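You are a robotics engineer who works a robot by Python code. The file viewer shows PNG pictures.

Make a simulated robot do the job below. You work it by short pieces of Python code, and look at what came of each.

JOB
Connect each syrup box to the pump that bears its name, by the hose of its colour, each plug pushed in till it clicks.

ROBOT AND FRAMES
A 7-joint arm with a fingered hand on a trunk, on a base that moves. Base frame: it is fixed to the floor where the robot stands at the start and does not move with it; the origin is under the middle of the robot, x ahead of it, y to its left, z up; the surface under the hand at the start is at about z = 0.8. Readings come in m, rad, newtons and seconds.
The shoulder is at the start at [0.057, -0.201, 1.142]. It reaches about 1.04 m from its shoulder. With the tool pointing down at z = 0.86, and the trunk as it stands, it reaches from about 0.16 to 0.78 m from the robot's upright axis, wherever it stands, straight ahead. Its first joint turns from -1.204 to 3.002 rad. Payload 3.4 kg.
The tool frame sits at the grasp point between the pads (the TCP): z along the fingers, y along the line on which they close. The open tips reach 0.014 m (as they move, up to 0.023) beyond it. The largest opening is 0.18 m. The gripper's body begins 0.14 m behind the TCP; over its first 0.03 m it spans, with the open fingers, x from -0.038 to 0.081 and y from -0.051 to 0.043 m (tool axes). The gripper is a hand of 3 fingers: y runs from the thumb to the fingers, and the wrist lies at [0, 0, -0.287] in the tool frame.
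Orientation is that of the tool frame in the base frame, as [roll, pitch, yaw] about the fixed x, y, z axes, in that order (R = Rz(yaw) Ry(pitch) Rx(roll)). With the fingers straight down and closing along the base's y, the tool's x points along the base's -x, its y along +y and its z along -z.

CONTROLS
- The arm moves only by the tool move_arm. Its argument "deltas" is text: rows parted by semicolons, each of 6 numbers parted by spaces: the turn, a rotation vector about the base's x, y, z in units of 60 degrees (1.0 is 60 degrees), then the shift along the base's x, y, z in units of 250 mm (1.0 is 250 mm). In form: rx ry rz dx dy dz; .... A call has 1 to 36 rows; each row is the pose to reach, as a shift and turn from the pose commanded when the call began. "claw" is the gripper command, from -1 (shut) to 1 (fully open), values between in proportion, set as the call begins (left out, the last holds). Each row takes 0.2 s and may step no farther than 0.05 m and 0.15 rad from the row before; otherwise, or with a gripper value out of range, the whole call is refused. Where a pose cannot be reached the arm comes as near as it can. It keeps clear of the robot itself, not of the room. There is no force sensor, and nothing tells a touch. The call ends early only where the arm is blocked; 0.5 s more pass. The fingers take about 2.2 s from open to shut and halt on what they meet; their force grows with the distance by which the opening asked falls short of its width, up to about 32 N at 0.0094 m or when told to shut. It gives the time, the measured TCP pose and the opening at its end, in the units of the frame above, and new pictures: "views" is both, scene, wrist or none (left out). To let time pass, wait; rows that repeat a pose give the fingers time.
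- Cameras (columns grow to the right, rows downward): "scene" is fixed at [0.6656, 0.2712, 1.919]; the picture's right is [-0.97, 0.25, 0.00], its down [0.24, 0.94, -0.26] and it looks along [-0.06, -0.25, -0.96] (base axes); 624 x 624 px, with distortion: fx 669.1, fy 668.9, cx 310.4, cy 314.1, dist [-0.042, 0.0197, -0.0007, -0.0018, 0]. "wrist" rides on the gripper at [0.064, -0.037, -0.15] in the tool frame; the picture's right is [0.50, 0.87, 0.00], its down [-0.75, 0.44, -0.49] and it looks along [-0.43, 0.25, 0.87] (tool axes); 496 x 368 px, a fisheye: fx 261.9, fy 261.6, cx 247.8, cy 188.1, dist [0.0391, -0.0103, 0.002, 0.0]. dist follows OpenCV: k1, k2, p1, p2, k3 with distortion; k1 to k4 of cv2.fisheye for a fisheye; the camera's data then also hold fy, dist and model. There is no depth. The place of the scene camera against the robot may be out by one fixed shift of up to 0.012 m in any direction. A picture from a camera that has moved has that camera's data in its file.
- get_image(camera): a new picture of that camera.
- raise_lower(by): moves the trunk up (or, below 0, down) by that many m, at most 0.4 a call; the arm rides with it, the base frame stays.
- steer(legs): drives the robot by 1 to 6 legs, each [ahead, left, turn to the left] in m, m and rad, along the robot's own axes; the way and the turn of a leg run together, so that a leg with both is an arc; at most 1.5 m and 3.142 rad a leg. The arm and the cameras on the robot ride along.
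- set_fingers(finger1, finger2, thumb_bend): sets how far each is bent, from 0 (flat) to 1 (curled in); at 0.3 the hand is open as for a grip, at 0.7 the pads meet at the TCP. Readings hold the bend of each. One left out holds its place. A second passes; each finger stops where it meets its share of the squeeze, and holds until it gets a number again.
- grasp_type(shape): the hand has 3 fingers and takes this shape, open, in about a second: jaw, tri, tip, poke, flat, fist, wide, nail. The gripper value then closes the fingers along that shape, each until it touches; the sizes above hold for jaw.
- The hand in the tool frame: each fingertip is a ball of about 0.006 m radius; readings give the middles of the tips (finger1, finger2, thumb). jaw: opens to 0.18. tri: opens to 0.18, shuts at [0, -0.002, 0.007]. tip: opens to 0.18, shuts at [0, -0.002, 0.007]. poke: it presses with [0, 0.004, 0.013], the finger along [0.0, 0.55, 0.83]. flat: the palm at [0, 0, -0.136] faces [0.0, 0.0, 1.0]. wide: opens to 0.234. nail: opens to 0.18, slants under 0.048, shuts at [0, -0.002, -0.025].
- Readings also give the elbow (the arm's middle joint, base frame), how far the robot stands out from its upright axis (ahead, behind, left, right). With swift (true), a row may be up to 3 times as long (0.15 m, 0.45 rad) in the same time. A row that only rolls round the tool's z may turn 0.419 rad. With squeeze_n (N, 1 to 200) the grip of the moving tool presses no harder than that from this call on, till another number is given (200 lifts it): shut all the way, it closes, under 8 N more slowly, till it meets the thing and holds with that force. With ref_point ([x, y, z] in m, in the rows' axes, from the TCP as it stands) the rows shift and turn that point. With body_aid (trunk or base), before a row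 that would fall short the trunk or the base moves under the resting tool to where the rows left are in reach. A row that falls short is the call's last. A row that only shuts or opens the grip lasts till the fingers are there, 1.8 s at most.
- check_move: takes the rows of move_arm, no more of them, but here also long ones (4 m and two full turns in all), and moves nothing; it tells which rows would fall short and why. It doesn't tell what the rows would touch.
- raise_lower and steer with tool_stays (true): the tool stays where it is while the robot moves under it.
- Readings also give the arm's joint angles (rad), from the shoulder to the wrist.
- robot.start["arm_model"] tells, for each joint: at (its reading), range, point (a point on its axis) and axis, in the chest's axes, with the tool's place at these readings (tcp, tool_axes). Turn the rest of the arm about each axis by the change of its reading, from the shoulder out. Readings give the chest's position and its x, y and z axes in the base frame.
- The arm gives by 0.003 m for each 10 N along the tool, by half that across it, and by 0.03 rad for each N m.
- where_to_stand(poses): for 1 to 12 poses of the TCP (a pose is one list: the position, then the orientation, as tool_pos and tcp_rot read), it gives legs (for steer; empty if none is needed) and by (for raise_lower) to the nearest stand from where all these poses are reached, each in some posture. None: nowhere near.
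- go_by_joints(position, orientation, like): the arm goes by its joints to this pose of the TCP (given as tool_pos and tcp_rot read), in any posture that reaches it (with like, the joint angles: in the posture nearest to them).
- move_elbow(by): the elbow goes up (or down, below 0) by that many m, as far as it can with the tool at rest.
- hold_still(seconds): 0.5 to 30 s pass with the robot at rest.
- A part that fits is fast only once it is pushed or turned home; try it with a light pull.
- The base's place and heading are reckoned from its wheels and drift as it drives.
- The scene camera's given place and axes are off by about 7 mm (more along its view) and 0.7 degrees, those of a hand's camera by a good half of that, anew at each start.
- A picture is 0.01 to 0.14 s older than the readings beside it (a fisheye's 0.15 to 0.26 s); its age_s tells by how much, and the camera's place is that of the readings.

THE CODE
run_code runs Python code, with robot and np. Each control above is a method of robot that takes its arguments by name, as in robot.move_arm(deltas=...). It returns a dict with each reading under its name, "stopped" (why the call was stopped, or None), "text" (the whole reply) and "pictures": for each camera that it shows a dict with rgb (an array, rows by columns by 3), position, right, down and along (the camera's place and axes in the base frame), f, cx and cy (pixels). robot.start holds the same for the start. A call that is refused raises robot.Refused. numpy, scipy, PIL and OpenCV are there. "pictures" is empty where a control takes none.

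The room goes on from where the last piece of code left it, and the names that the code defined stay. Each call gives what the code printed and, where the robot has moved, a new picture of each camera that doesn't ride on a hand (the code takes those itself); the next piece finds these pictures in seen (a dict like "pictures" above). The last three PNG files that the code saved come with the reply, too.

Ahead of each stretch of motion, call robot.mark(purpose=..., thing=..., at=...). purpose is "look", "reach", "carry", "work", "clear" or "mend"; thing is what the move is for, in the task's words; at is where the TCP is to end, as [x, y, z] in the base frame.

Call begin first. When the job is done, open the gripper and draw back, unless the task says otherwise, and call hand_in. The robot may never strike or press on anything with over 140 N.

Request:
begin()

```text
The code runs in /workdir/runs/start0.
time: 0.0
tool_pos: [0.4528, 0.2652, 1.2383]
tcp_rot: [3.141, -0.002, -3.141]
grip_width: 0.1797
shape: jaw
bend: [0.3, 0.3, 0.3]
fingertips: [[0.0831, 0.0474, 0.0075], [-0.0826, 0.049, 0.008], [0.0001, -0.096, 0.0069]]
joint angles: [2.339, -0.344, -1.187, 0.941, 2.016, -2.009, -0.068]
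elbow: [0.3326, -0.0447, 1.3644]
trunk travel left (down, up): [-0.25, 0.292]
robot x, y, heading: [-0.0, 0.0013, 0.003]
stands out: [0.545, 0.255, 0.322, 0.276]
chest position: [0.0408, -0.0005, 1.1437]
chest axes: [[0.9919, 0.0, -0.1269], [0.0, 1.0, 0.0002], [0.1269, -0.0002, 0.9919]]
at 0 s; pictures: scene
```

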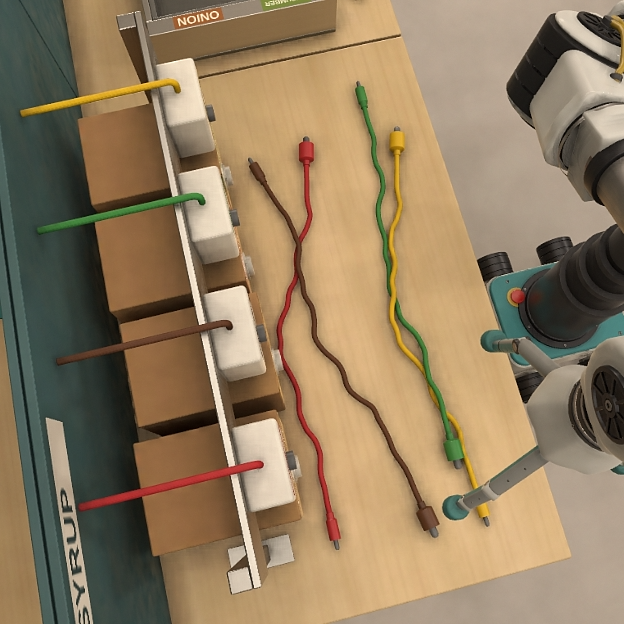

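```python
from PIL import Image
import cv2
print(robot.start.keys())
print({k:v for k,v in robot.start.items() if k not in('pictures',)})
s=robot.start['pictures']['scene']
print({k:v for k,v in s.items() if k!='rgb'})
w=robot.get_image(camera='wrist')
print(w.keys())
wp=w['pictures']['wrist']
print({k:v for k,v in wp.items() if k!='rgb'})
Image.fromarray(wp['rgb']).resize((1488,1104),Image.LANCZOS).save('w.png')
Image.fromarray(s['rgb']).resize((1560,1560),Image.LANCZOS).save('s.png')
```

```text
dict_keys(['stopped', 'text', 'time', 'tool_pos', 'tcp_rot', 'grip_width', 'shape', 'bend', 'fingertips', 'joint angles', 'elbow', 'trunk travel left (down, up)', 'robot x, y, heading', 'stands out', 'chest position', 'chest axes', 'pictures', 'arm_model'])
{'stopped': None, 'text': 'time: 0.0\ntool_pos: [0.4528, 0.2652, 1.2383]\ntcp_rot: [3.141, -0.002, -3.141]\ngrip_width: 0.1797\nshape: jaw\nbend: [0.3, 0.3, 0.3]\nfingertips: [[0.0831, 0.0474, 0.0075], [-0.0826, 0.049, 0.008], [0.0001, -0.096, 0.0069]]\njoint angles: [2.339, -0.344, -1.187, 0.941, 2.016, -2.009, -0.068]\nelbow: [0.3326, -0.0447, 1.3644]\ntrunk travel left (down, up): [-0.25, 0.292]\nrobot x, y, heading: [-0.0, 0.0013, 0.003]\nstands out: [0.545, 0.255, 0.322, 0.276]\nchest position: [0.0408, -0.0005, 1.1437]\nchest axes: [[0.9919, 0.0, -0.1269], [0.0, 1.0, 0.0002], [0.1269, -0.0002, 0.9919]]', 'time': 0.0, 'tool_pos': [0.4528, 0.2652, 1.2383], 'tcp_rot': [3.141, -0.002, -3.141], 'grip_width': 0.1797, 'shape': 'jaw', 'bend': [0.3, 0.3, 0.3], 'fingertips': [[0.0831, 0.0474, 0.0075], [-0.0826, 0.049, 0.008], [0.0001, -0.096, 0.0069]], 'joint angles': [2.339, -0.344, -1.187, 0.941, 2.016, -2.009, -0.068], 'elbow': [0.3326, -0.0447, 1.3644], 'trunk travel left (down, up)': [-0.25, 0.292], 'robot x, y, heading':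 [-0.0, 0.0013, 0.003], 'stands out': [0.545, 0.255, 0.322, 0.276], 'chest position': [0.0408, -0.0005, 1.1437], 'chest axes': [[0.9919, 0.0, -0.1269], [0.0, 1.0, 0.0002], [0.1269, -0.0002, 0.9919]], 'arm_model': {'at': [2.33926, -0.34296, -1.1863, 0.94038, 2.01516, -2.00922, -0.06754], 'range': [[-1.15192, 2.96706], [-0.40143, 2.56563], [-2.56563, 2.56563], [0.03491, 2.51327], [-2.86234, 2.86234], [-2.00713, 2.00713], [-3.00197, 3.00197]], 'point': [[0.0161, -0.1259, 0.0003], [0.0161, -0.2008, 0.0003], [0.094, -0.1619, 0.0761], [0.2602, -0.0433, 0.2547], [0.2875, 0.0516, 0.3194], [0.3546, 0.2654, 0.4314], [0.3617, 0.2654, 0.3769]], 'axis': [[0.0, -1.0, 0.0002], [0.6975, -0.0001, -0.7166], [0.6748, 0.3364, 0.6568], [-0.5562, -0.3531, 0.7523], [0.006, 0.9035, 0.4285], [0.9894, -0.0674, 0.1285], [0.1287, -0.0004, -0.9917]], 'slides': [False, False, False, False, False, False, False], 'tcp': [0.3916, 0.2653, 0.1466], 'tool_axes': [[-0.9917, -0.0001, -0.1287], [-0.0001, 1.0, -0.0004], [0.1287, -0.0004, -0.9917]]}}
{'position': array([0.6656, 0.2712, 1.919 ]), 'right': array([-0.9693,  0.246 ,  0.    ]), 'down': array([ 0.2374,  0.9353, -0.2625]), 'along': array([-0.0646, -0.2545, -0.9649]), 'f': 669.1, 'cx': 310.4, 'cy': 314.1, 'fy': 668.9, 'dist': array([-0.042 ,  0.0197, -0.0007, -0.0018,  0.    ]), 'model': 'radial', 'age_s': 0.099}
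dict_keys(['stopped', 'text', 'taken', 'pictures'])
{'position': array([0.3891, 0.2269, 1.3882]), 'right': array([-4.995e-01,  8.663e-01,  4.000e-04]), 'down': array([0.7545, 0.4348, 0.4914]), 'along': array([ 0.4255,  0.2457, -0.8709]), 'f': 261.9, 'cx': 247.8, 'cy': 188.1, 'fy': 261.6, 'dist': array([ 0.0391, -0.0103,  0.002 ,  0.    ]), 'model': 'fisheye', 'age_s': 0.247}
at 0 s; pictures: w.png, s.png
```

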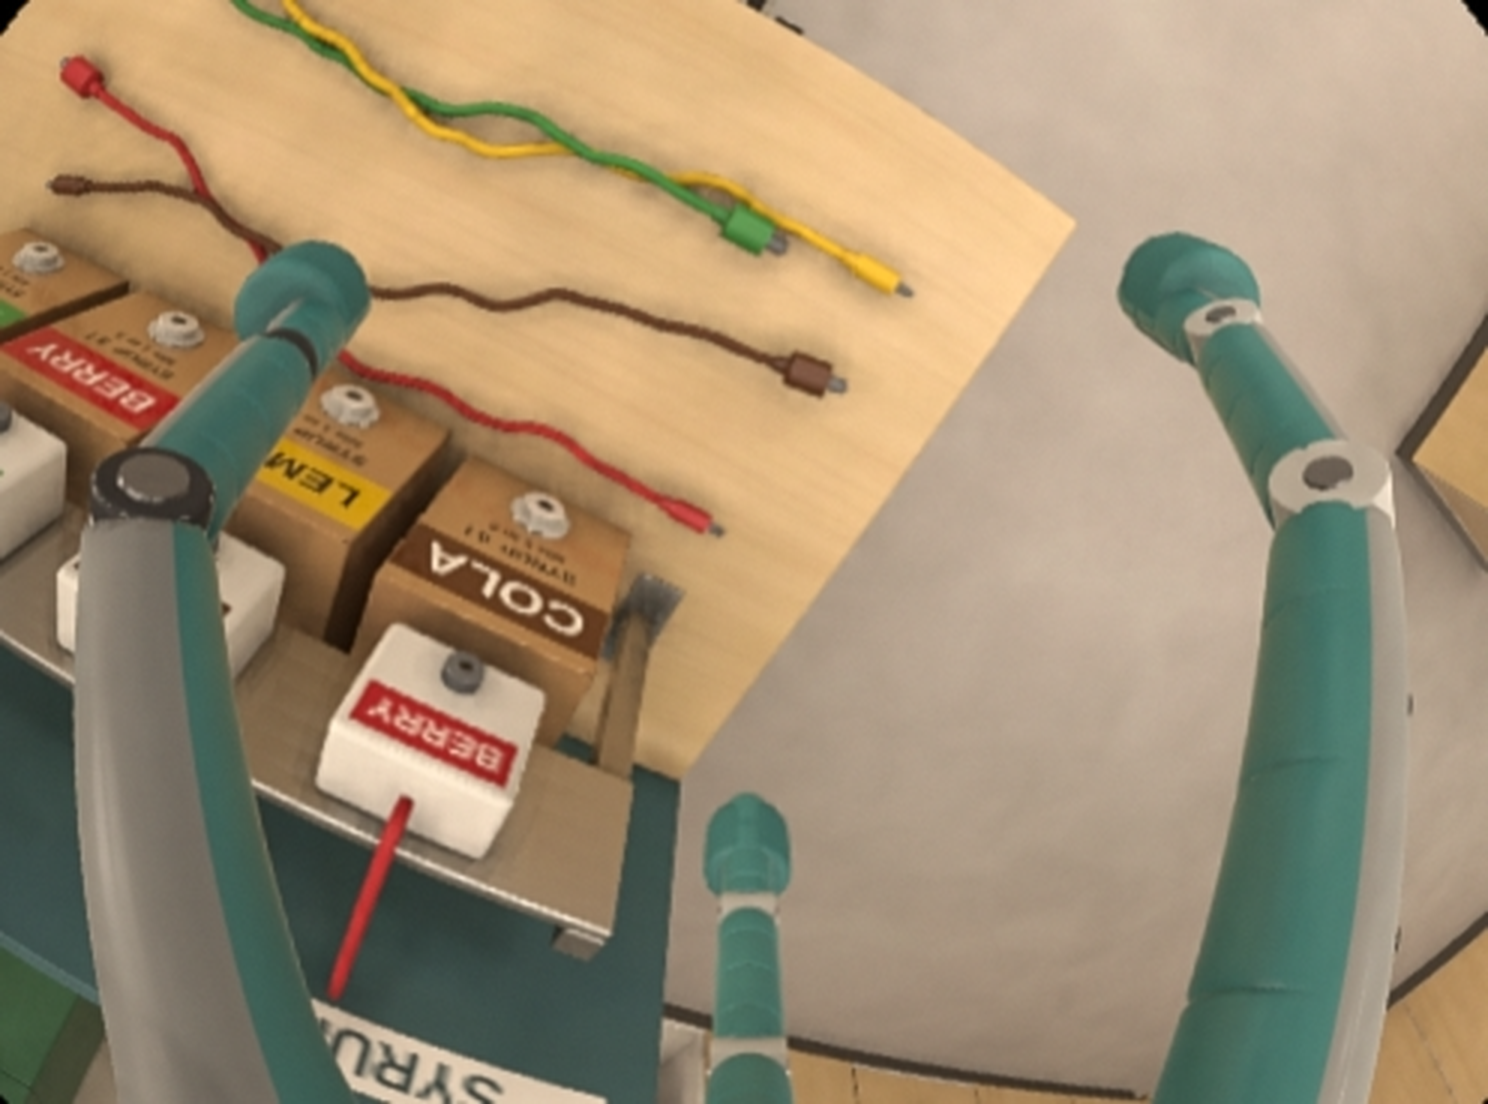

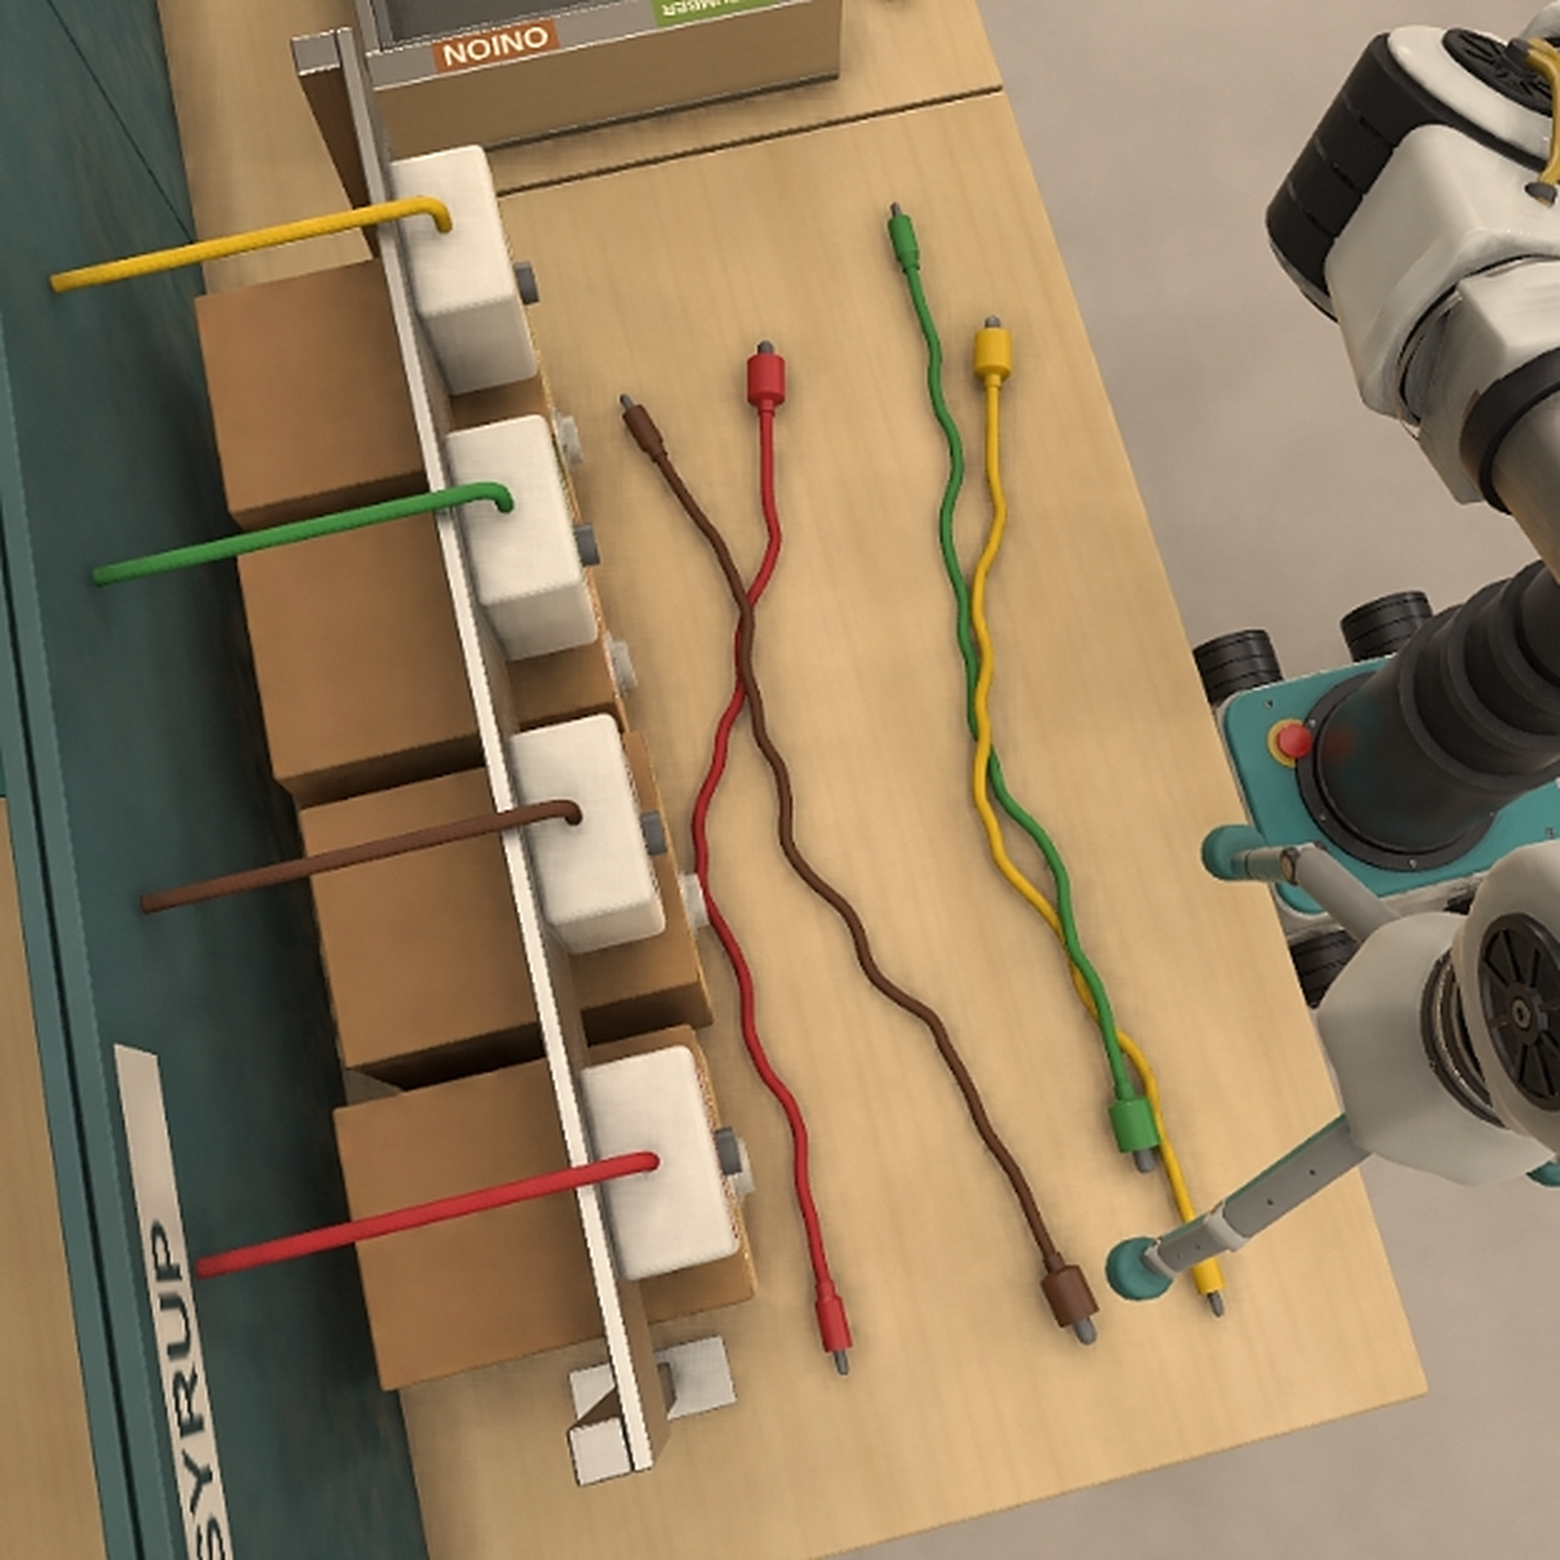

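```python
from scipy.spatial.transform import Rotation as Rot
from scipy.optimize import least_squares
def KD(p):
    return np.array([[p['f'],0,p['cx']],[0,p['fy'],p['cy']],[0,0,1.]]),np.array(p['dist'],float)
def Rc(p):
    M=np.stack([p['right'],p['down'],p['along']],1).astype(float)
    U,_,V=np.linalg.svd(M); return U@V
def ray(p,u,v):
    K,D=KD(p); pt=np.array([[[u,v]]],float)
    if p['model']=='fisheye': n=cv2.fisheye.undistortPoints(pt,K,D)[0,0]
    else: n=cv2.undistortPoints(pt,K,D)[0,0]
    d=Rc(p)@np.array([n[0],n[1],1.]); return np.array(p['position'],float),d/np.linalg.norm(d)
def proj(p,X):
    K,D=KD(p); X=np.atleast_2d(np.array(X,float)); c=(X-p['position'])@Rc(p)
    if p['model']=='fisheye':
        r=np.hypot(c[:,0],c[:,1]); th=np.arctan2(r,c[:,2]); td=th*(1+D[0]*th**2+D[1]*th**4+D[2]*th**6+D[3]*th**8)
        s=td/np.maximum(r,1e-12); o=np.stack([K[0,0]*c[:,0]*s+K[0,2],K[1,1]*c[:,1]*s+K[1,2]],1)
    else: o=cv2.projectPoints(c[None],np.zeros(3),np.zeros(3),K,D)[0][:,0]
    return o if len(o)>1 else o[0]
def onz(p,u,v,z):
    o,d=ray(p,u,v); return o+d*(z-o[2])/d[2]
def onx(p,u,v,x):
    o,d=ray(p,u,v); return o+d*(x-o[0])/d[0]
def tri(obs):
    A=np.zeros((3,3));b=np.zeros(3);rs=[]
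    for p,u,v in obs:
        o,d=ray(p,u,v);M=np.eye(3)-np.outer(d,d);A+=M;b+=M@o;rs.append((o,M))
    X=np.linalg.solve(A,b); return X,[np.linalg.norm(M@(X-o)) for o,M in rs]
def crop(p,u,v,h,k,name=None,pts=None,grid=True):
    im=p['rgb']; u0=int(round(u-h));v0=int(round(v-h))
    M=np.array([[1/k,0,u0+0.5/k-0.5],[0,1/k,v0+0.5/k-0.5]])
    o=cv2.warpAffine(im,M,(2*h*k,2*h*k),flags=cv2.INTER_CUBIC|cv2.WARP_INVERSE_MAP)
    o=np.ascontiguousarray(o)
    f=lambda a,a0:int(round((a-a0+0.5)*k-0.5))
    if grid:
        st=10 if h<=60 else 20
        for a in range((u0//st+1)*st,u0+2*h,st):
            cv2.line(o,(f(a,u0),0),(f(a,u0),8),(0,0,255),1);cv2.putText(o,str(a),(f(a,u0)-12,20),0,0.4,(0,0,255),1)
        for a in range((v0//st+1)*st,v0+2*h,st):
            cv2.line(o,(0,f(a,v0)),(8,f(a,v0)),(0,0,255),1);cv2.putText(o,str(a),(10,f(a,v0)+4),0,0.4,(0,0,255),1)
    if pts is not None:
        for q in np.atleast_2d(pts): cv2.circle(o,(f(q[0],u0),f(q[1],v0)),2,(0,255,255),-1)
    if name: Image.fromarray(o).save(name)
    return o
def mont(ims,n,name):
    while len(ims)%n: ims=ims+[np.zeros_like(ims[0])]
    Image.fromarray(np.vstack([np.hstack(ims[i:i+n]) for i in range(0,len(ims),n)])).save(name)
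np.set_printoptions(precision=4,suppress=True)
S0=s;W0=wp
c=lambda a:(a+0.5)/2.5-0.5
d=lambda a:(a+0.5)/3-0.5
pairs={'brownfat tip':((1088,1340),(846,385)),'brownfat body':((1069,1296),(808,375)),'red thin tip':((843,1372),(724,531)),'red thin body':((832,1325),(688,515)),
'green fat body':((1134,1126),(748,230)),'yellow thin tip':((1218,1313),(913,293)),'red fat':((767,378),(83,77)),'brown thin':((642,428),(68,185)),
'table corner':((1428,1392),(1075,222)),'berry pump sock':((742,1150),(464,667)),'cola box sock':((752,1165),(543,505)),'lemon box':((705,897),(352,397)),'berry box':((633,665),(177,322)),'green box':((580,436),(38,251)),'red tube base':((652,1165),(405,803))}
for k,(a,b) in pairs.items():
    X,e=tri([(S0,c(a[0]),c(a[1])),(W0,d(b[0]),d(b[1]))]); print(k,X,np.array(e))
mont([crop(S0,*q,25,8) for q in [(256,170),(306,152),(361,95),(397,140),(333,530),(428,519),(454,451),(484,515)]],4,'a.png')
mont([crop(S0,*q,25,8) for q in [(211,113),(235,217),(261,333),(293,460),(226,175),(248,266),(278,359),(296,466)]],4,'b.png')
```

```text
brownfat tip [0.4927 0.377  0.8237] [0.0025 0.0025]
brownfat body [0.4984 0.347  0.8343] [0.0032 0.0032]
red thin tip [0.6456 0.3578 0.8228] [0.0016 0.0016]
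red thin body [0.6456 0.327  0.8262] [0.0034 0.0034]
green fat body [0.4294 0.2568 0.843 ] [0.0033 0.0033]
yellow thin tip [0.4079 0.3824 0.8195] [0.0028 0.0028]
red fat [ 0.5291 -0.3043  0.8415] [0.0049 0.0049]
brown thin [ 0.6229 -0.2916  0.8373] [0.0028 0.0028]
table corner [0.2885 0.4652 0.7964] [0.0044 0.0044]
berry pump sock [0.6718 0.2223 1.0694] [0.0027 0.0027]
cola box sock [0.6695 0.2215 0.8748] [0.0032 0.0032]
lemon box [0.6579 0.0564 0.8799] [0.0002 0.0002]
berry box [ 0.6674 -0.105   0.8816] [0.0003 0.0003]
green box [ 0.6675 -0.2723  0.8811] [0.0037 0.0037]
red tube base [0.7128 0.2226 1.136 ] [0.0025 0.0025]
at 0 s; pictures: a.png, b.png
```

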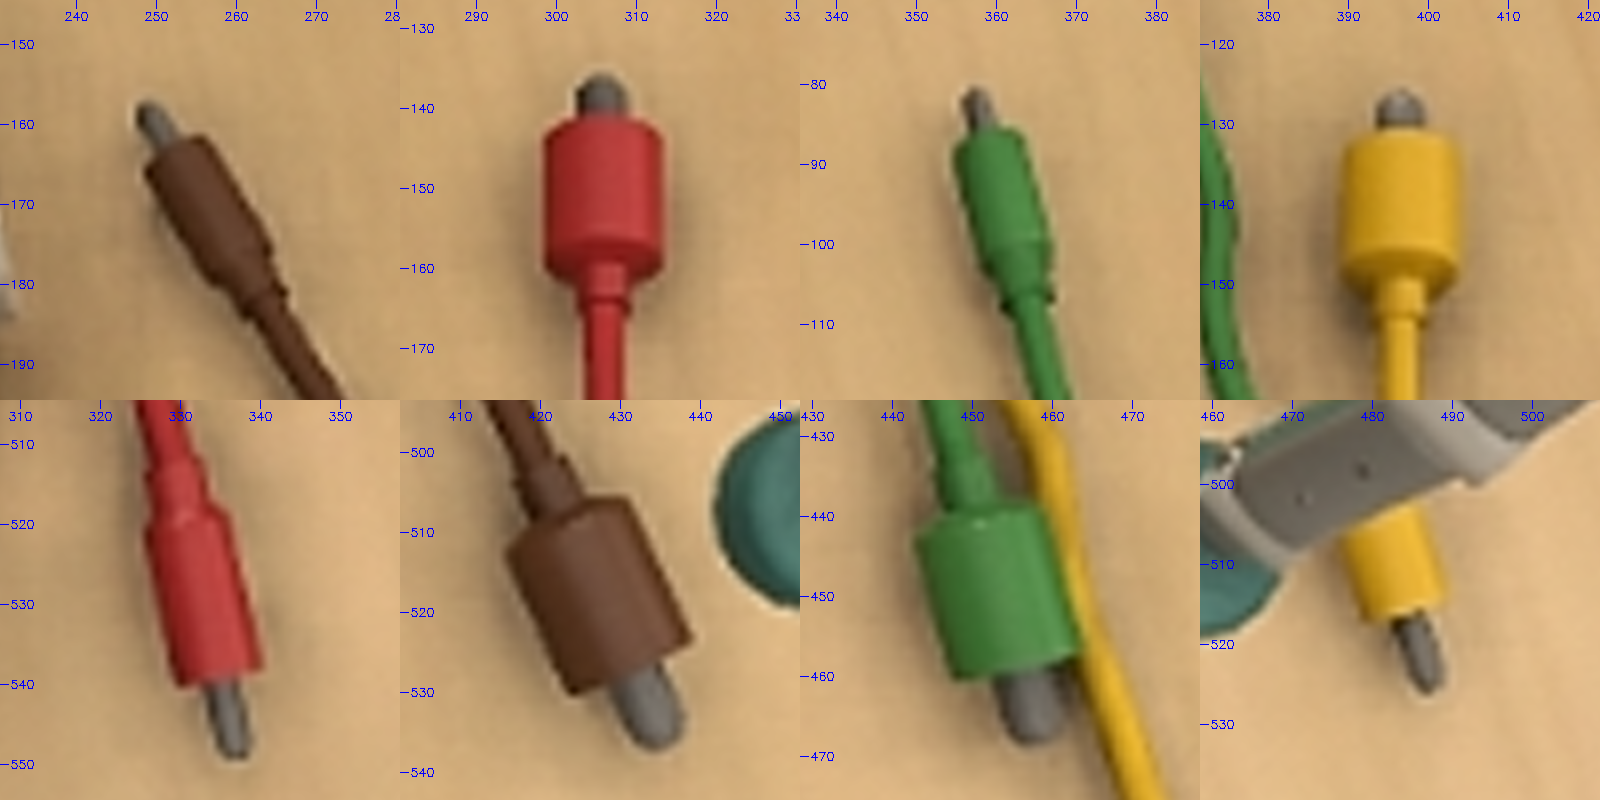

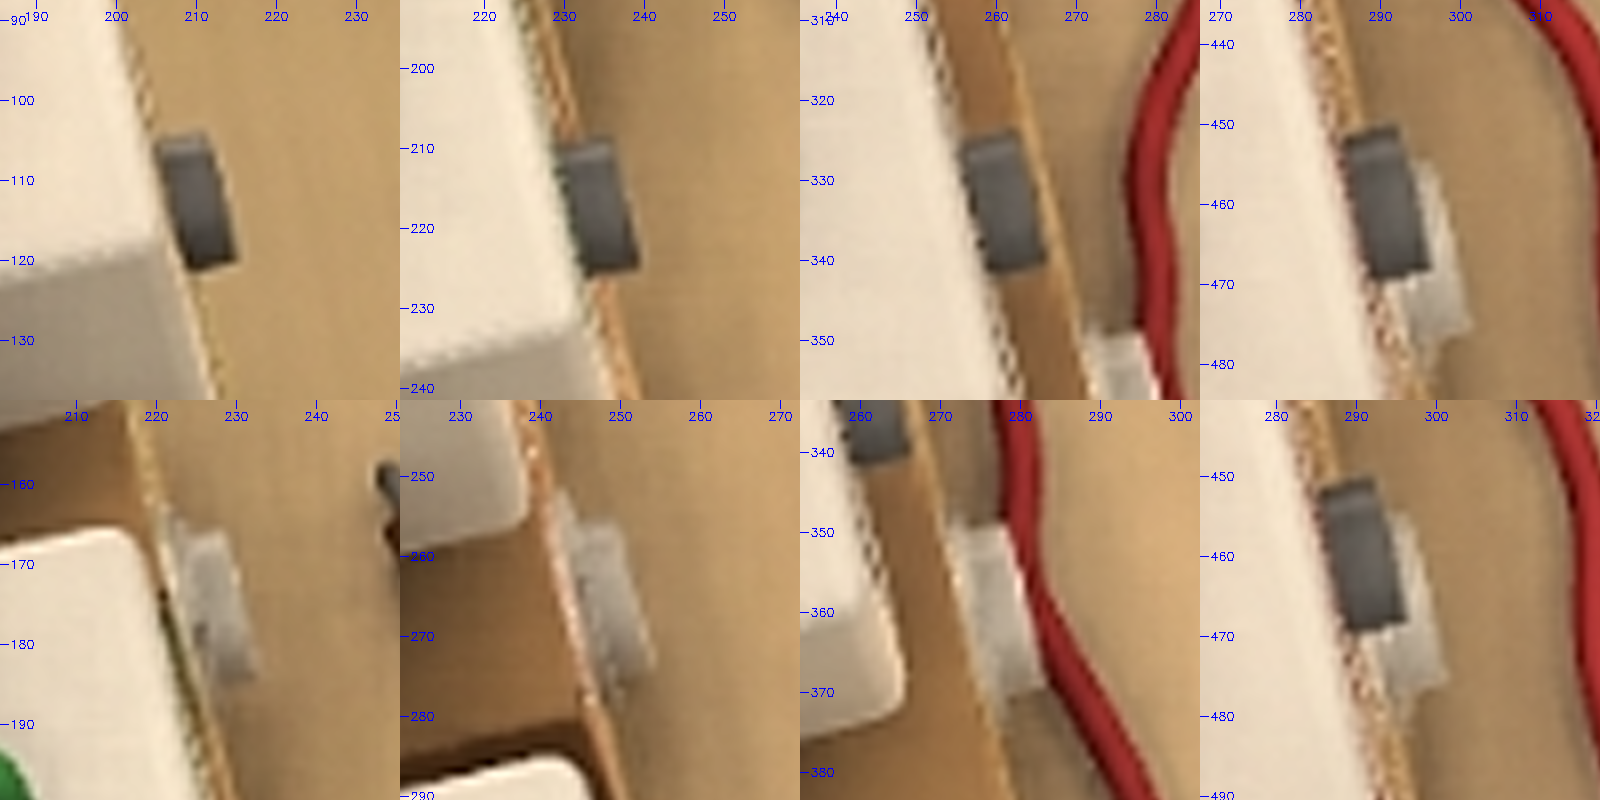

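```python
def TR(r): return np.array(r['tool_pos'],float),Rot.from_euler('xyz',r['tcp_rot']).as_matrix()
st=robot.start
P,R=TR(st)
tips=np.array(st['fingertips'])@R.T+P
ps=proj(S0,tips);pw=proj(W0,tips);print(ps,pw)
mont([crop(S0,490,480,60,6,pts=ps),crop(S0,530,370,60,6,pts=ps)],2,'a.png')
mont([crop(W0,*(q+[0,20]),45,6,pts=pw) for q in pw],3,'b.png')
mont([crop(S0,395,310,40,8),crop(S0,435,395,40,8),crop(S0,298,255,40,8)],3,'c.png')
# joints
for nm,a,b in [('f2 bulb',(1140,1268),(1188,297)),('f2 j2',(1163,1255),(1222,322)),('f2 j1',(1225,1228),(1330,480)),('th bulb',(1228,852),(302,302)),('th j',(1292,862),(155,490))]:
    X,e=tri([(S0,c(a[0]),c(a[1])),(W0,d(b[0]),d(b[1]))]);print(nm,(X-P)@R,e)
```

```text
[[602.3957 460.6203]
 [447.6799 505.0068]
 [482.0887 346.8647]] [[378.7221 102.8328]
 [250.744  269.2587]
 [119.4137 103.2484]]
f2 bulb [0.013  0.0576 0.0301] [np.float64(0.08249314628142748), np.float64(0.08249314628142741)]
f2 j2 [0.0149 0.0544 0.0093] [np.float64(0.07791221188210483), np.float64(0.07791221188210488)]
f2 j1 [ 0.0154  0.0523 -0.0393] [np.float64(0.06346442502762546), np.float64(0.06346442502762557)]
th bulb [ 0.005  -0.0983 -0.0147] [np.float64(0.0015364867195892759), np.float64(0.0015364867195892466)]
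th j [ 0.0055 -0.0792 -0.0819] [np.float64(0.0023817654287164648), np.float64(0.0023817654287165316)]
at 0 s; pictures: a.png, b.png, c.png
```

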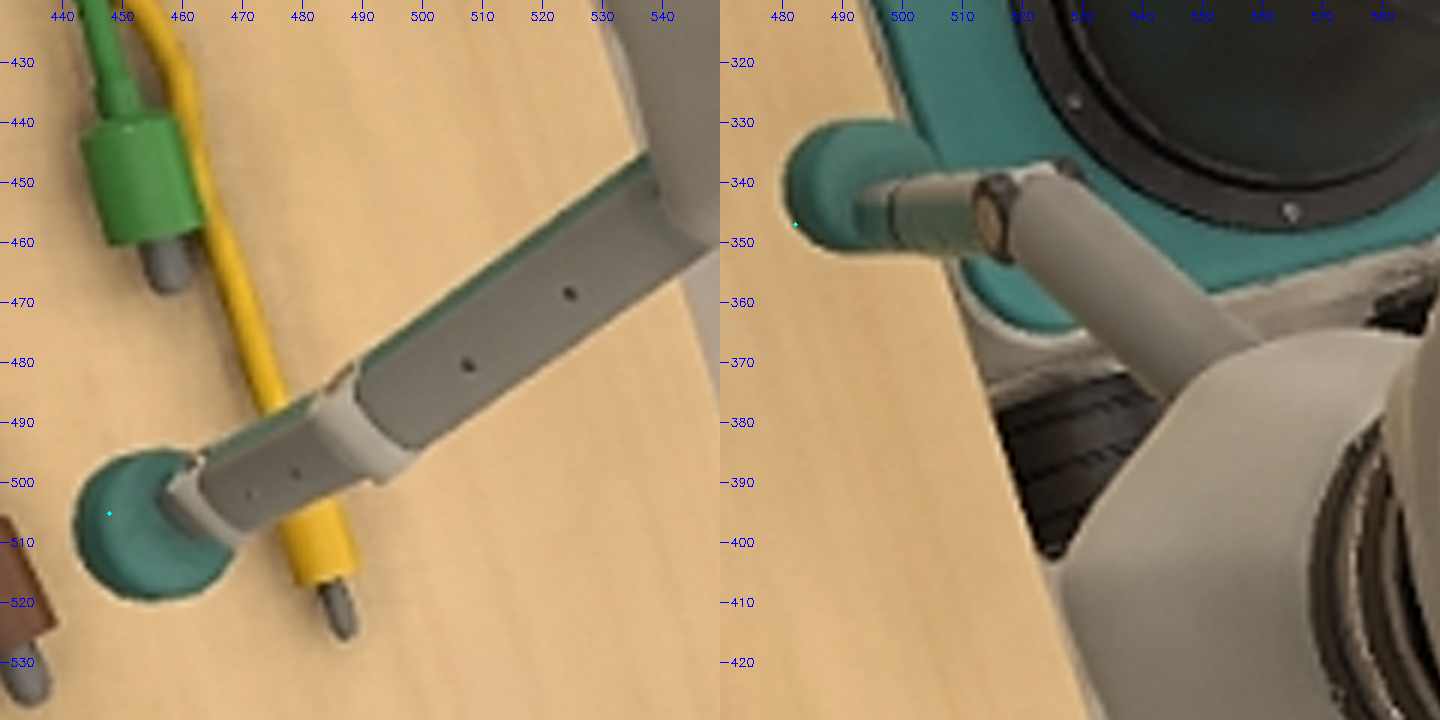

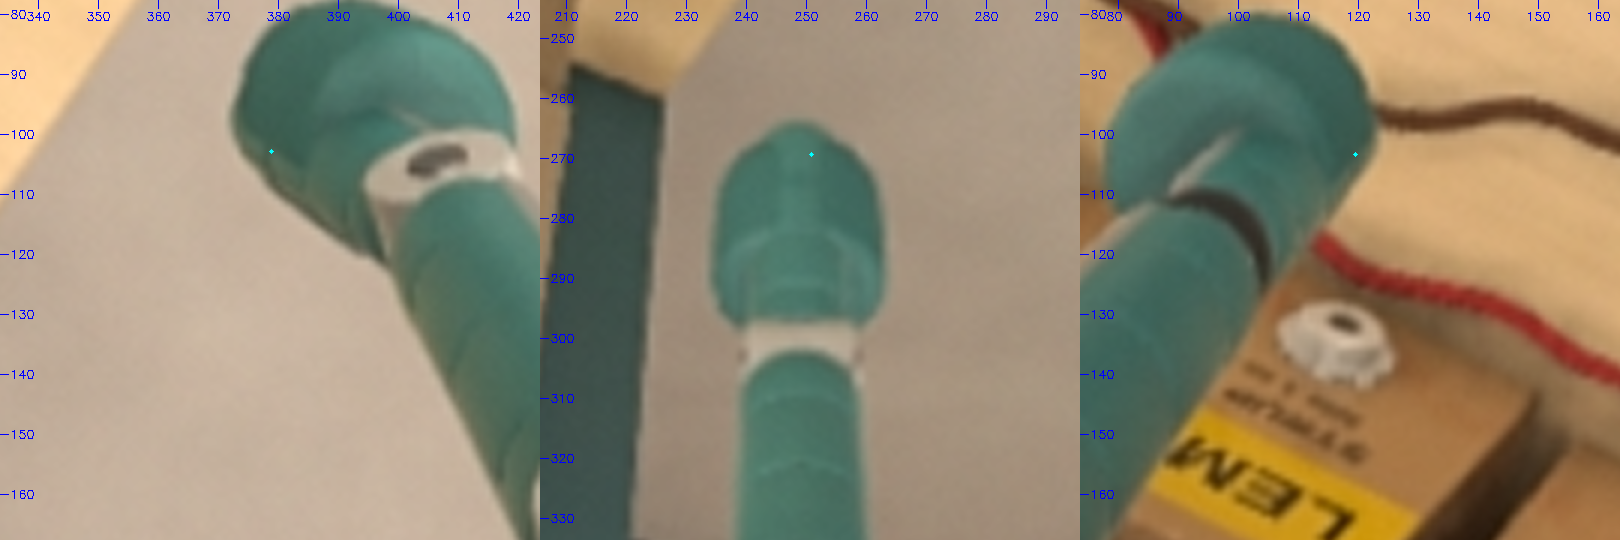

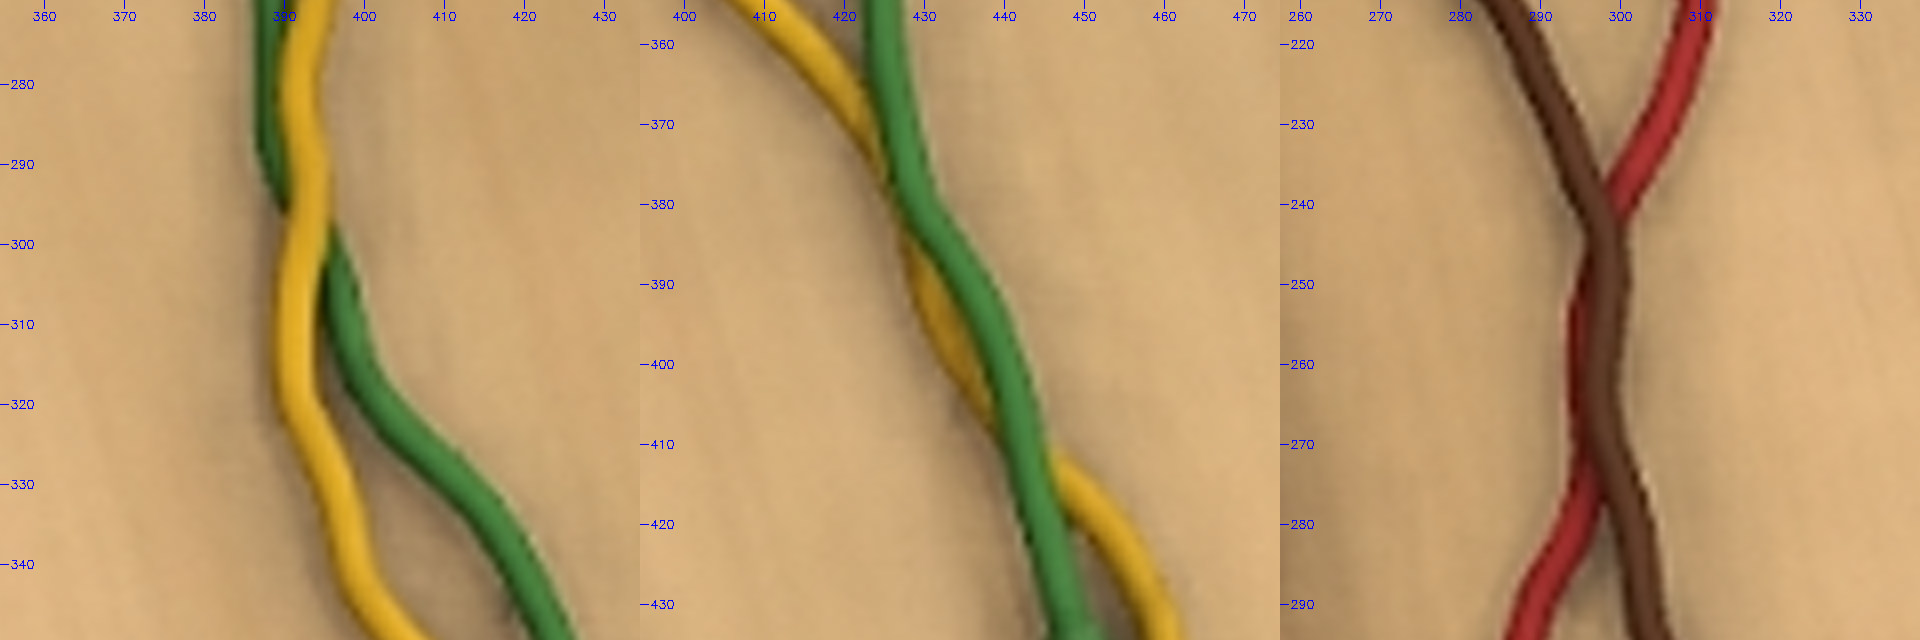

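```python
from scipy.spatial.transform import Slerp
from scipy.interpolate import CubicSpline, PchipInterpolator
Z=np.array([0,0,1.])
def unit(v): v=np.array(v,float); return v/np.linalg.norm(v)
def gR(a,tilt,roll=0):
    a=unit(a); up=unit(Z-a*(a@Z)); t=np.radians(tilt)
    z=-up*np.cos(t)+a*np.sin(t); x=-a*np.cos(t)-up*np.sin(t)
    return Rot.from_rotvec(a*np.radians(roll)).as_matrix()@np.stack([x,np.cross(z,x),z],1)
class G: pass
g=G(); g.P,g.R=TR(robot.start); g.last=robot.start
LOG=[]  # wrist pictures with tool pose
def path(wps,step=0.035,ang=0.12,P0=None,R0=None,ease=True):
    Ps=[g.P if P0 is None else P0]+[np.array(w[0],float) for w in wps]; Rs=[g.R if R0 is None else R0]+[w[1] for w in wps]
    L=[max(np.linalg.norm(Ps[i+1]-Ps[i])/step,Rot.from_matrix(Rs[i+1]@Rs[i].T).magnitude()/ang,1e-3) for i in range(len(wps))]
    t=np.r_[0,np.cumsum(L)]
    fp=PchipInterpolator(t,np.array(Ps)) if len(wps)>1 else (lambda u:Ps[0]+np.outer(u/t[-1],Ps[1]-Ps[0]))
    sl=Slerp(t,Rot.from_matrix(Rs))
    n=max(1,int(np.ceil(t[-1]))+(1 if ease and t[-1]>2 else 0))
    while True:
        w=np.ones(n)
        if ease and n>2: w[0]=w[-1]=0.5
        u=np.minimum(np.cumsum(w)/w.sum()*t[-1],t[-1]); pp=fp(u); rr=sl(u).as_matrix()
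        A=np.vstack([Ps[0],pp]); B=Rot.from_matrix(np.concatenate([Rs[0][None],rr]))
        if np.linalg.norm(np.diff(A,axis=0),axis=1).max()<0.048 and (B[1:]*B[:-1].inv()).magnitude().max()<0.146: break
        n+=1
    return list(zip(pp,rr))
def rows(ps):
    return '; '.join(' '.join('%.5f'%v for v in np.r_[Rot.from_matrix(R@g.R.T).as_rotvec()/(np.pi/3),(P-g.P)/0.25]) for P,R in ps)
def show(r):
    P,R=TR(r); print('t',r['time'],'P',P,'err mm',(P-g.P)*1000,'rot err',Rot.from_matrix(R@g.R.T).as_rotvec(),'stop',r['stopped'],'\n  bend',r['bend'],'tips',r['fingertips'],'w',r['grip_width'],'\n  q',r['joint angles'],'elbow',r['elbow'])
def run(ps,**kw):
    for i in range(0,len(ps),36):
        ch=ps[i:i+36]; r=robot.move_arm(deltas=rows(ch),**kw); kw.pop('claw',None)
        g.P,g.R=np.array(ch[-1][0]),ch[-1][1]; g.last=r
        if r['stopped']: print('STOPPED',r['text']); break
    show(r); return r
def go(wps,step=0.035,ang=0.12,**kw): return run(path(wps,step,ang),**kw)
def chk(ps):
    r=robot.check_move(deltas=rows(ps)); print(r['text']); return r
def snap(name=None,k=3):
    p=robot.get_image(camera='wrist')['pictures']['wrist']; q=robot.get_image(camera='scene')['pictures']['scene']
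    P,R=TR(g.last); e=dict(w=p,s=q,P=P,R=R,tips=np.array(g.last['fingertips']),cP=g.P.copy(),cR=g.R.copy()); LOG.append(e)
    if name: Image.fromarray(p['rgb']).resize((496*k,368*k),Image.LANCZOS).save(name)
    print('snap',len(LOG)-1); return e
LOG.append(dict(w=W0,s=S0,P=g.P.copy(),R=g.R.copy(),tips=np.array(robot.start['fingertips'])))
plugs={'brown fat':((422.6,507),(434.5,536),0.8135),'yellow fat':((396.2,153),(396.5,126),0.8135),'red fat':((306.2,160),(305.7,136),0.8135),'green fat':((450,439),(457.5,468),0.8135),
'brown thin':((261.5,179),(248.5,157.5),0.809),'red thin':((330.5,518),(337,549),0.809),'green thin':((363.5,102),(357,80.5),0.809),'yellow thin':((481,502),(487.3,526),0.809)}
PL={}
for k,(a,b,z) in plugs.items():
    A=onz(S0,*a,z);B=onz(S0,*b,z);ax=unit(B-A);PL[k]=(A+ax*0.015,ax);print(k,PL[k],np.linalg.norm(B-A))
    Rg=gR(ax,30); Rm=gR(unit(ax+[1,0,0]),20)
    chk([(np.array([0.5,PL[k][0][1]*0.7,1.0]),Rm),(PL[k][0]+[0,0,0.05],Rg),(PL[k][0],Rg)])
for y in (0.22,0.056,-0.105,-0.27):
    for z in (0.87,1.06):
        print(y,z,end=' ');chk([(np.array([0.55,y,z+0.02]),gR([1,0,0],30)),(np.array([0.66,y,z]),gR([1,0,0],30))])
```

```text
brown fat (array([0.4946, 0.348 , 0.8135]), array([-0.1192,  0.9929,  0.    ])) 0.04766096230990453
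every row is in reach
fingertips at the last pose, as now bent (base frame): [[0.453, 0.274, 0.766], [0.436, 0.417, 0.849], [0.587, 0.363, 0.807]]
yellow fat (array([ 0.3587, -0.2934,  0.8135]), array([-0.2911, -0.9567,  0.    ])) 0.05608380282433996
would fall short: row 2, 3 (row 2: joint 3, 4 at its end (1 is at the shoulder); short by 0.043 m and 0.175 rad; another posture of the arm reaches the last pose; with body_aid the robot looks for a place from which the rows are in reach)
fingertips at the last pose, as now bent (base frame): [[0.422, -0.242, 0.766], [0.381, -0.38, 0.849], [0.264, -0.269, 0.807]]
red fat (array([ 0.5236, -0.3202,  0.8135]), array([-0.2269, -0.9739,  0.    ])) 0.04933706573810612
every row is in reach
fingertips at the last pose, as now bent (base frame): [[0.584, -0.265, 0.766], [0.551, -0.405, 0.849], [0.427, -0.302, 0.807]]
green fat (array([0.4228, 0.2563, 0.8135]), array([0.0398, 0.9992, 0.    ])) 0.04756806867226774
every row is in reach
fingertips at the last pose, as now bent (base frame): [[0.37, 0.19, 0.766], [0.376, 0.333, 0.849], [0.517, 0.256, 0.807]]
brown thin (array([ 0.6188, -0.3051,  0.809 ]), array([ 0.2655, -0.9641,  0.    ])) 0.05009055012275143
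every row is in reach
fingertips at the last pose, as now bent (base frame): [[0.645, -0.227, 0.761], [0.683, -0.365, 0.844], [0.525, -0.334, 0.803]]
red thin (array([0.6436, 0.328 , 0.809 ]), array([0.0403, 0.9992, 0.    ])) 0.048258825936761035
every row is in reach
fingertips at the last pose, as now bent (base frame): [[0.591, 0.261, 0.761], [0.597, 0.405, 0.844], [0.738, 0.327, 0.803]]
green thin (array([ 0.3914, -0.4145,  0.809 ]), array([-0.0118, -0.9999,  0.    ])) 0.048242022210514594
would fall short: row 2, 3 (row 2: joint 4 at its end (1 is at the shoulder); short by 0.121 m and 0.454 rad; another posture of the arm reaches the last pose; with body_aid the robot looks for a place from which the rows are in reach)
fingertips at the last pose, as now bent (base frame): [[0.438, -0.347, 0.761], [0.436, -0.491, 0.844], [0.293, -0.417, 0.803]]
yellow thin (array([0.4029, 0.3646, 0.809 ]), array([0.0396, 0.9992, 0.    ])) 0.03799076243933381
every row is in reach
fingertips at the last pose, as now bent (base frame): [[0.35, 0.298, 0.761], [0.356, 0.441, 0.844], [0.497, 0.364, 0.803]]
0.22 0.87 every row is in reach
fingertips at the last pose, as now bent (base frame): [[0.59, 0.268, 0.822], [0.733, 0.268, 0.905], [0.661, 0.124, 0.864]]
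0.22 1.06 every row is in reach
fingertips at the last pose, as now bent (base frame): [[0.59, 0.268, 1.012], [0.733, 0.268, 1.095], [0.661, 0.124, 1.054]]
0.056 0.87 every row is in reach
fingertips at the last pose, as now bent (base frame): [[0.59, 0.104, 0.822], [0.733, 0.104, 0.905], [0.661, -0.04, 0.864]]
0.056 1.06 every row is in reach
fingertips at the last pose, as now bent (base frame): [[0.59, 0.104, 1.012], [0.733, 0.104, 1.095], [0.661, -0.04, 1.054]]
-0.105 0.87 every row is in reach
fingertips at the last pose, as now bent (base frame): [[0.59, -0.057, 0.822], [0.733, -0.057, 0.905], [0.661, -0.201, 0.864]]
-0.105 1.06 every row is in reach
fingertips at the last pose, as now bent (base frame): [[0.59, -0.057, 1.012], [0.733, -0.057, 1.095], [0.661, -0.201, 1.054]]
-0.27 0.87 every row is in reach
fingertips at the last pose, as now bent (base frame): [[0.59, -0.222, 0.822], [0.733, -0.222, 0.905], [0.661, -0.366, 0.864]]
-0.27 1.06 every row is in reach
fingertips at the last pose, as now bent (base frame): [[0.59, -0.222, 1.012], [0.733, -0.222, 1.095], [0.661, -0.366, 1.054]]
at 0 s; pictures: scene
```

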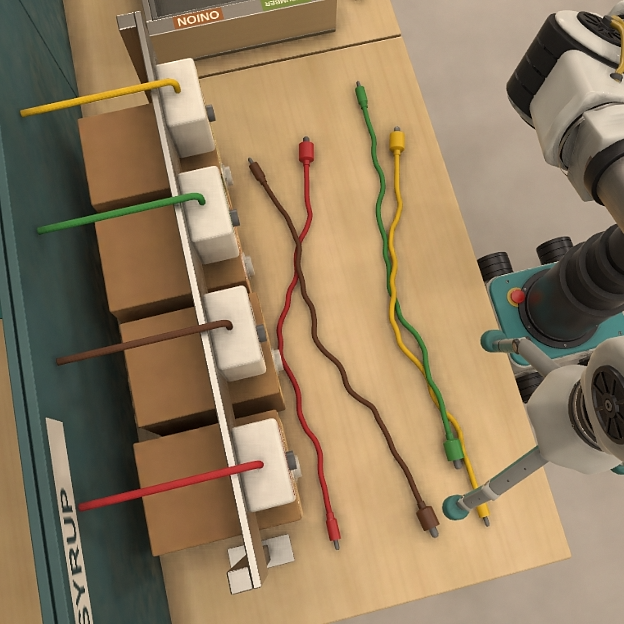

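```python
c0,a0=PL['brown fat']
robot.mark(purpose='reach',thing='fat plug of the brown (COLA) hose',at=[float(v) for v in c0])
def az(deg): return np.array([np.cos(np.radians(deg)),np.sin(np.radians(deg)),0])
r=go([(np.array([0.465,0.285,1.06]),gR(az(30),18))],claw=-0.3)
e=snap('w.png')
```

```text
t 2.8 P [0.4621 0.2832 1.0602] err mm [-2.9 -1.8  0.2] rot err [-0.0012 -0.0028 -0.0018] stop None 
  bend [0.56, 0.56, 0.56] tips [[0.0325, 0.0188, 0.0072], [-0.0324, 0.0189, 0.0067], [-0.0004, -0.0376, 0.0073]] w 0.0622 
  q [2.147, -0.108, -1.48, 1.742, 1.71, -1.464, -0.209] elbow [0.3937, -0.1278, 1.3129]
snap 1
at 3 s; pictures: scene, w.png
```

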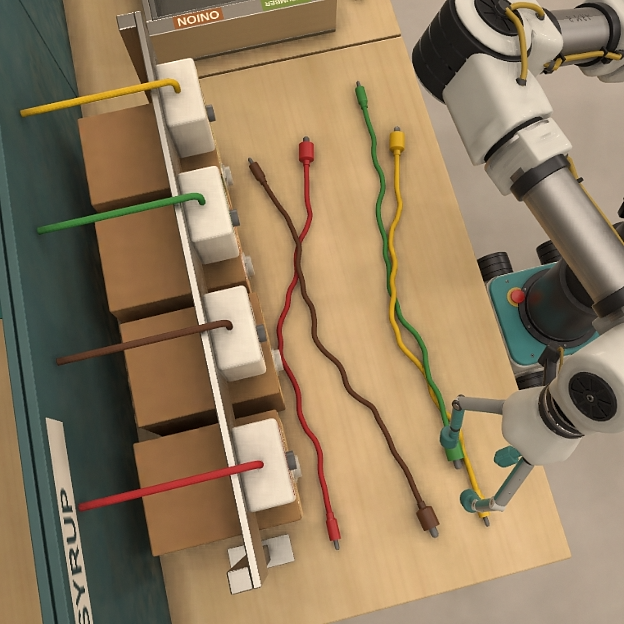

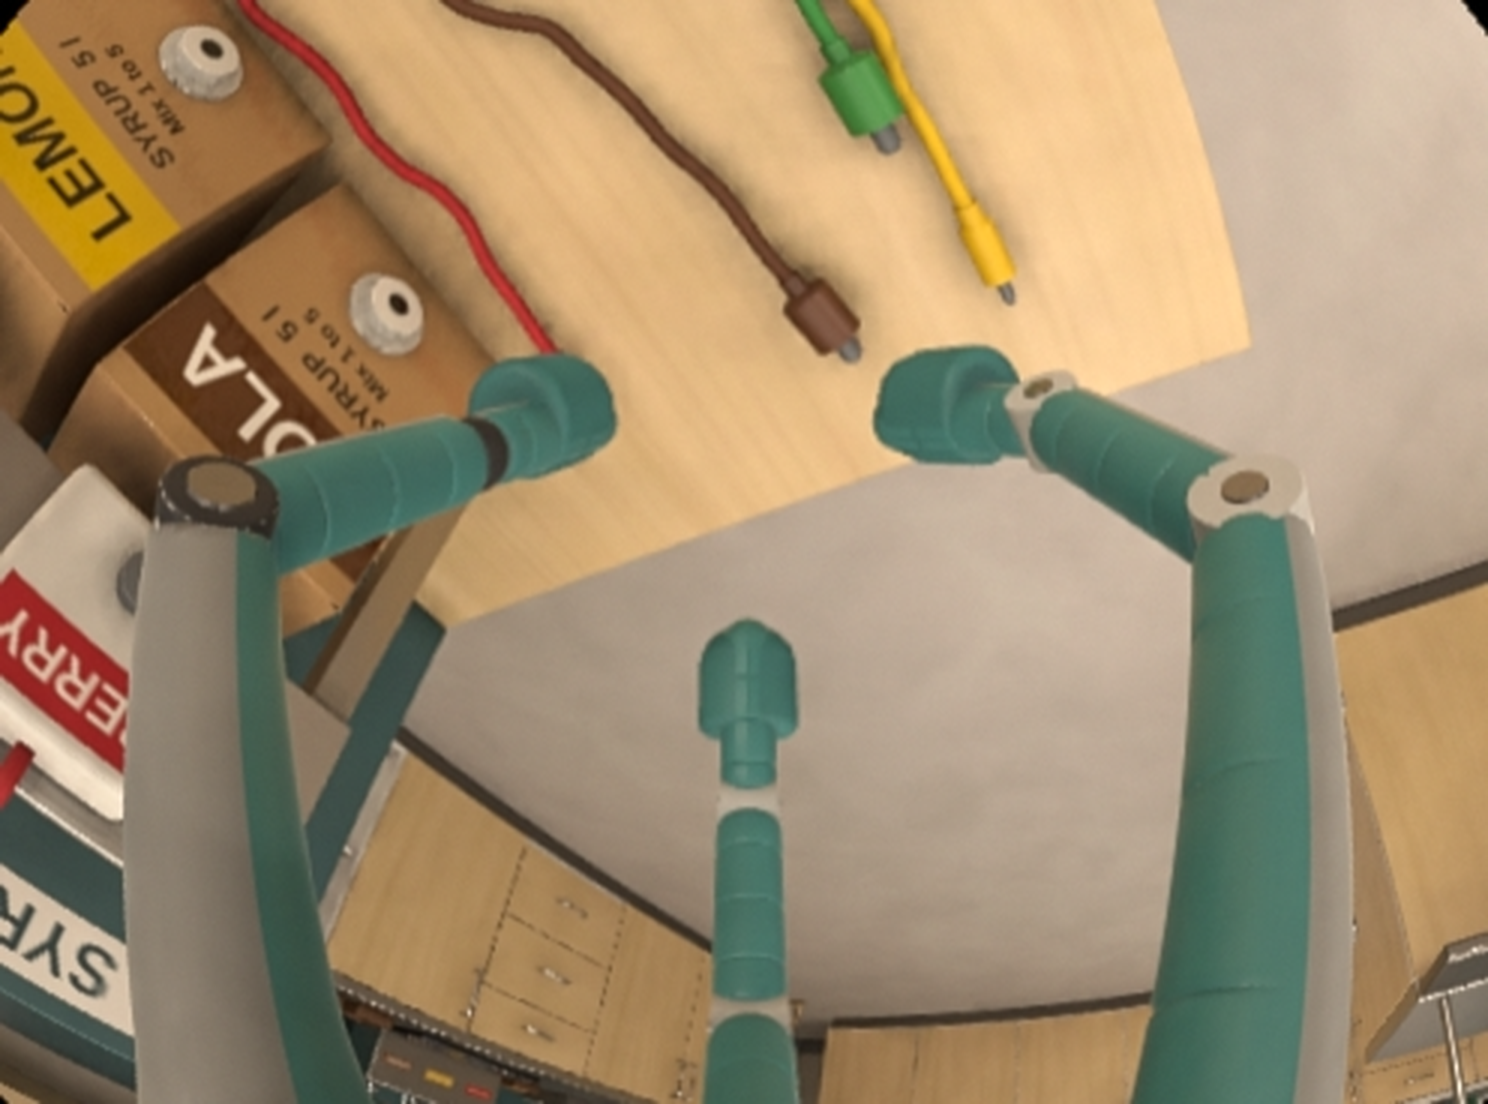

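```python
def tray(e,u,v):
    o,dd=ray(e['w'],u,v); return (o-e['P'])@e['R'],dd@e['R']
def onfinger(e,u,v,ang,off=0):
    o,dd=tray(e,u,v); rad=az(ang); n=np.cross(Z,rad); n=n*np.sign(n@o)
    t=(off-n@o)/(n@dd); X=o+t*dd; return np.array([X@rad,X[2]])
for i,pts in [(0,[('th knuckle',155,480,270,.008),('f1 knuckle',1328,472,30,.008),('f1 dip',1218,315,30,.007)]),(1,[('th knuckle',220,483,270,.008),('f1 knuckle',1245,487,30,.008),('f1 dip',1040,385,30,.007),('f1 tip',875,410,30,0),('th tip',617,415,270,0),('f1 pad up',950,463,30,0),('f1 pad low',945,346,30,0)])]:
    for nm,u,v,a,off in pts: print(i,nm,onfinger(LOG[i],d(u),d(v),a,off))
e=LOG[1]
print(tray(e,247.8,188.1), tray(LOG[0],247.8,188.1))
tips=e['tips']@e['R'].T+e['P']
mont([crop(e['s'],490,450,70,6,pts=proj(e['s'],tips))],1,'a.png')
pw=proj(e['w'],tips)
mont([crop(e['w'],*(q+[0,10]),45,6,pts=pw) for q in pw],3,'b.png')
```

```text
0 th knuckle [ 0.0813 -0.0829]
0 f1 knuckle [ 0.0804 -0.0798]
0 f1 dip [ 0.0972 -0.0268]
1 th knuckle [ 0.0747 -0.0792]
1 f1 knuckle [ 0.0707 -0.0751]
1 f1 dip [ 0.0624 -0.0203]
1 f1 tip [0.0333 0.0252]
1 th tip [0.0352 0.0181]
1 f1 pad up [ 0.0418 -0.0179]
1 f1 pad low [0.0567 0.0438]
(array([ 0.0632, -0.0383, -0.15  ]), array([-0.4272,  0.2458,  0.8701])) (array([ 0.064 , -0.0382, -0.1498]), array([-0.4274,  0.245 ,  0.8702]))
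at 3 s; pictures: a.png, b.png
```

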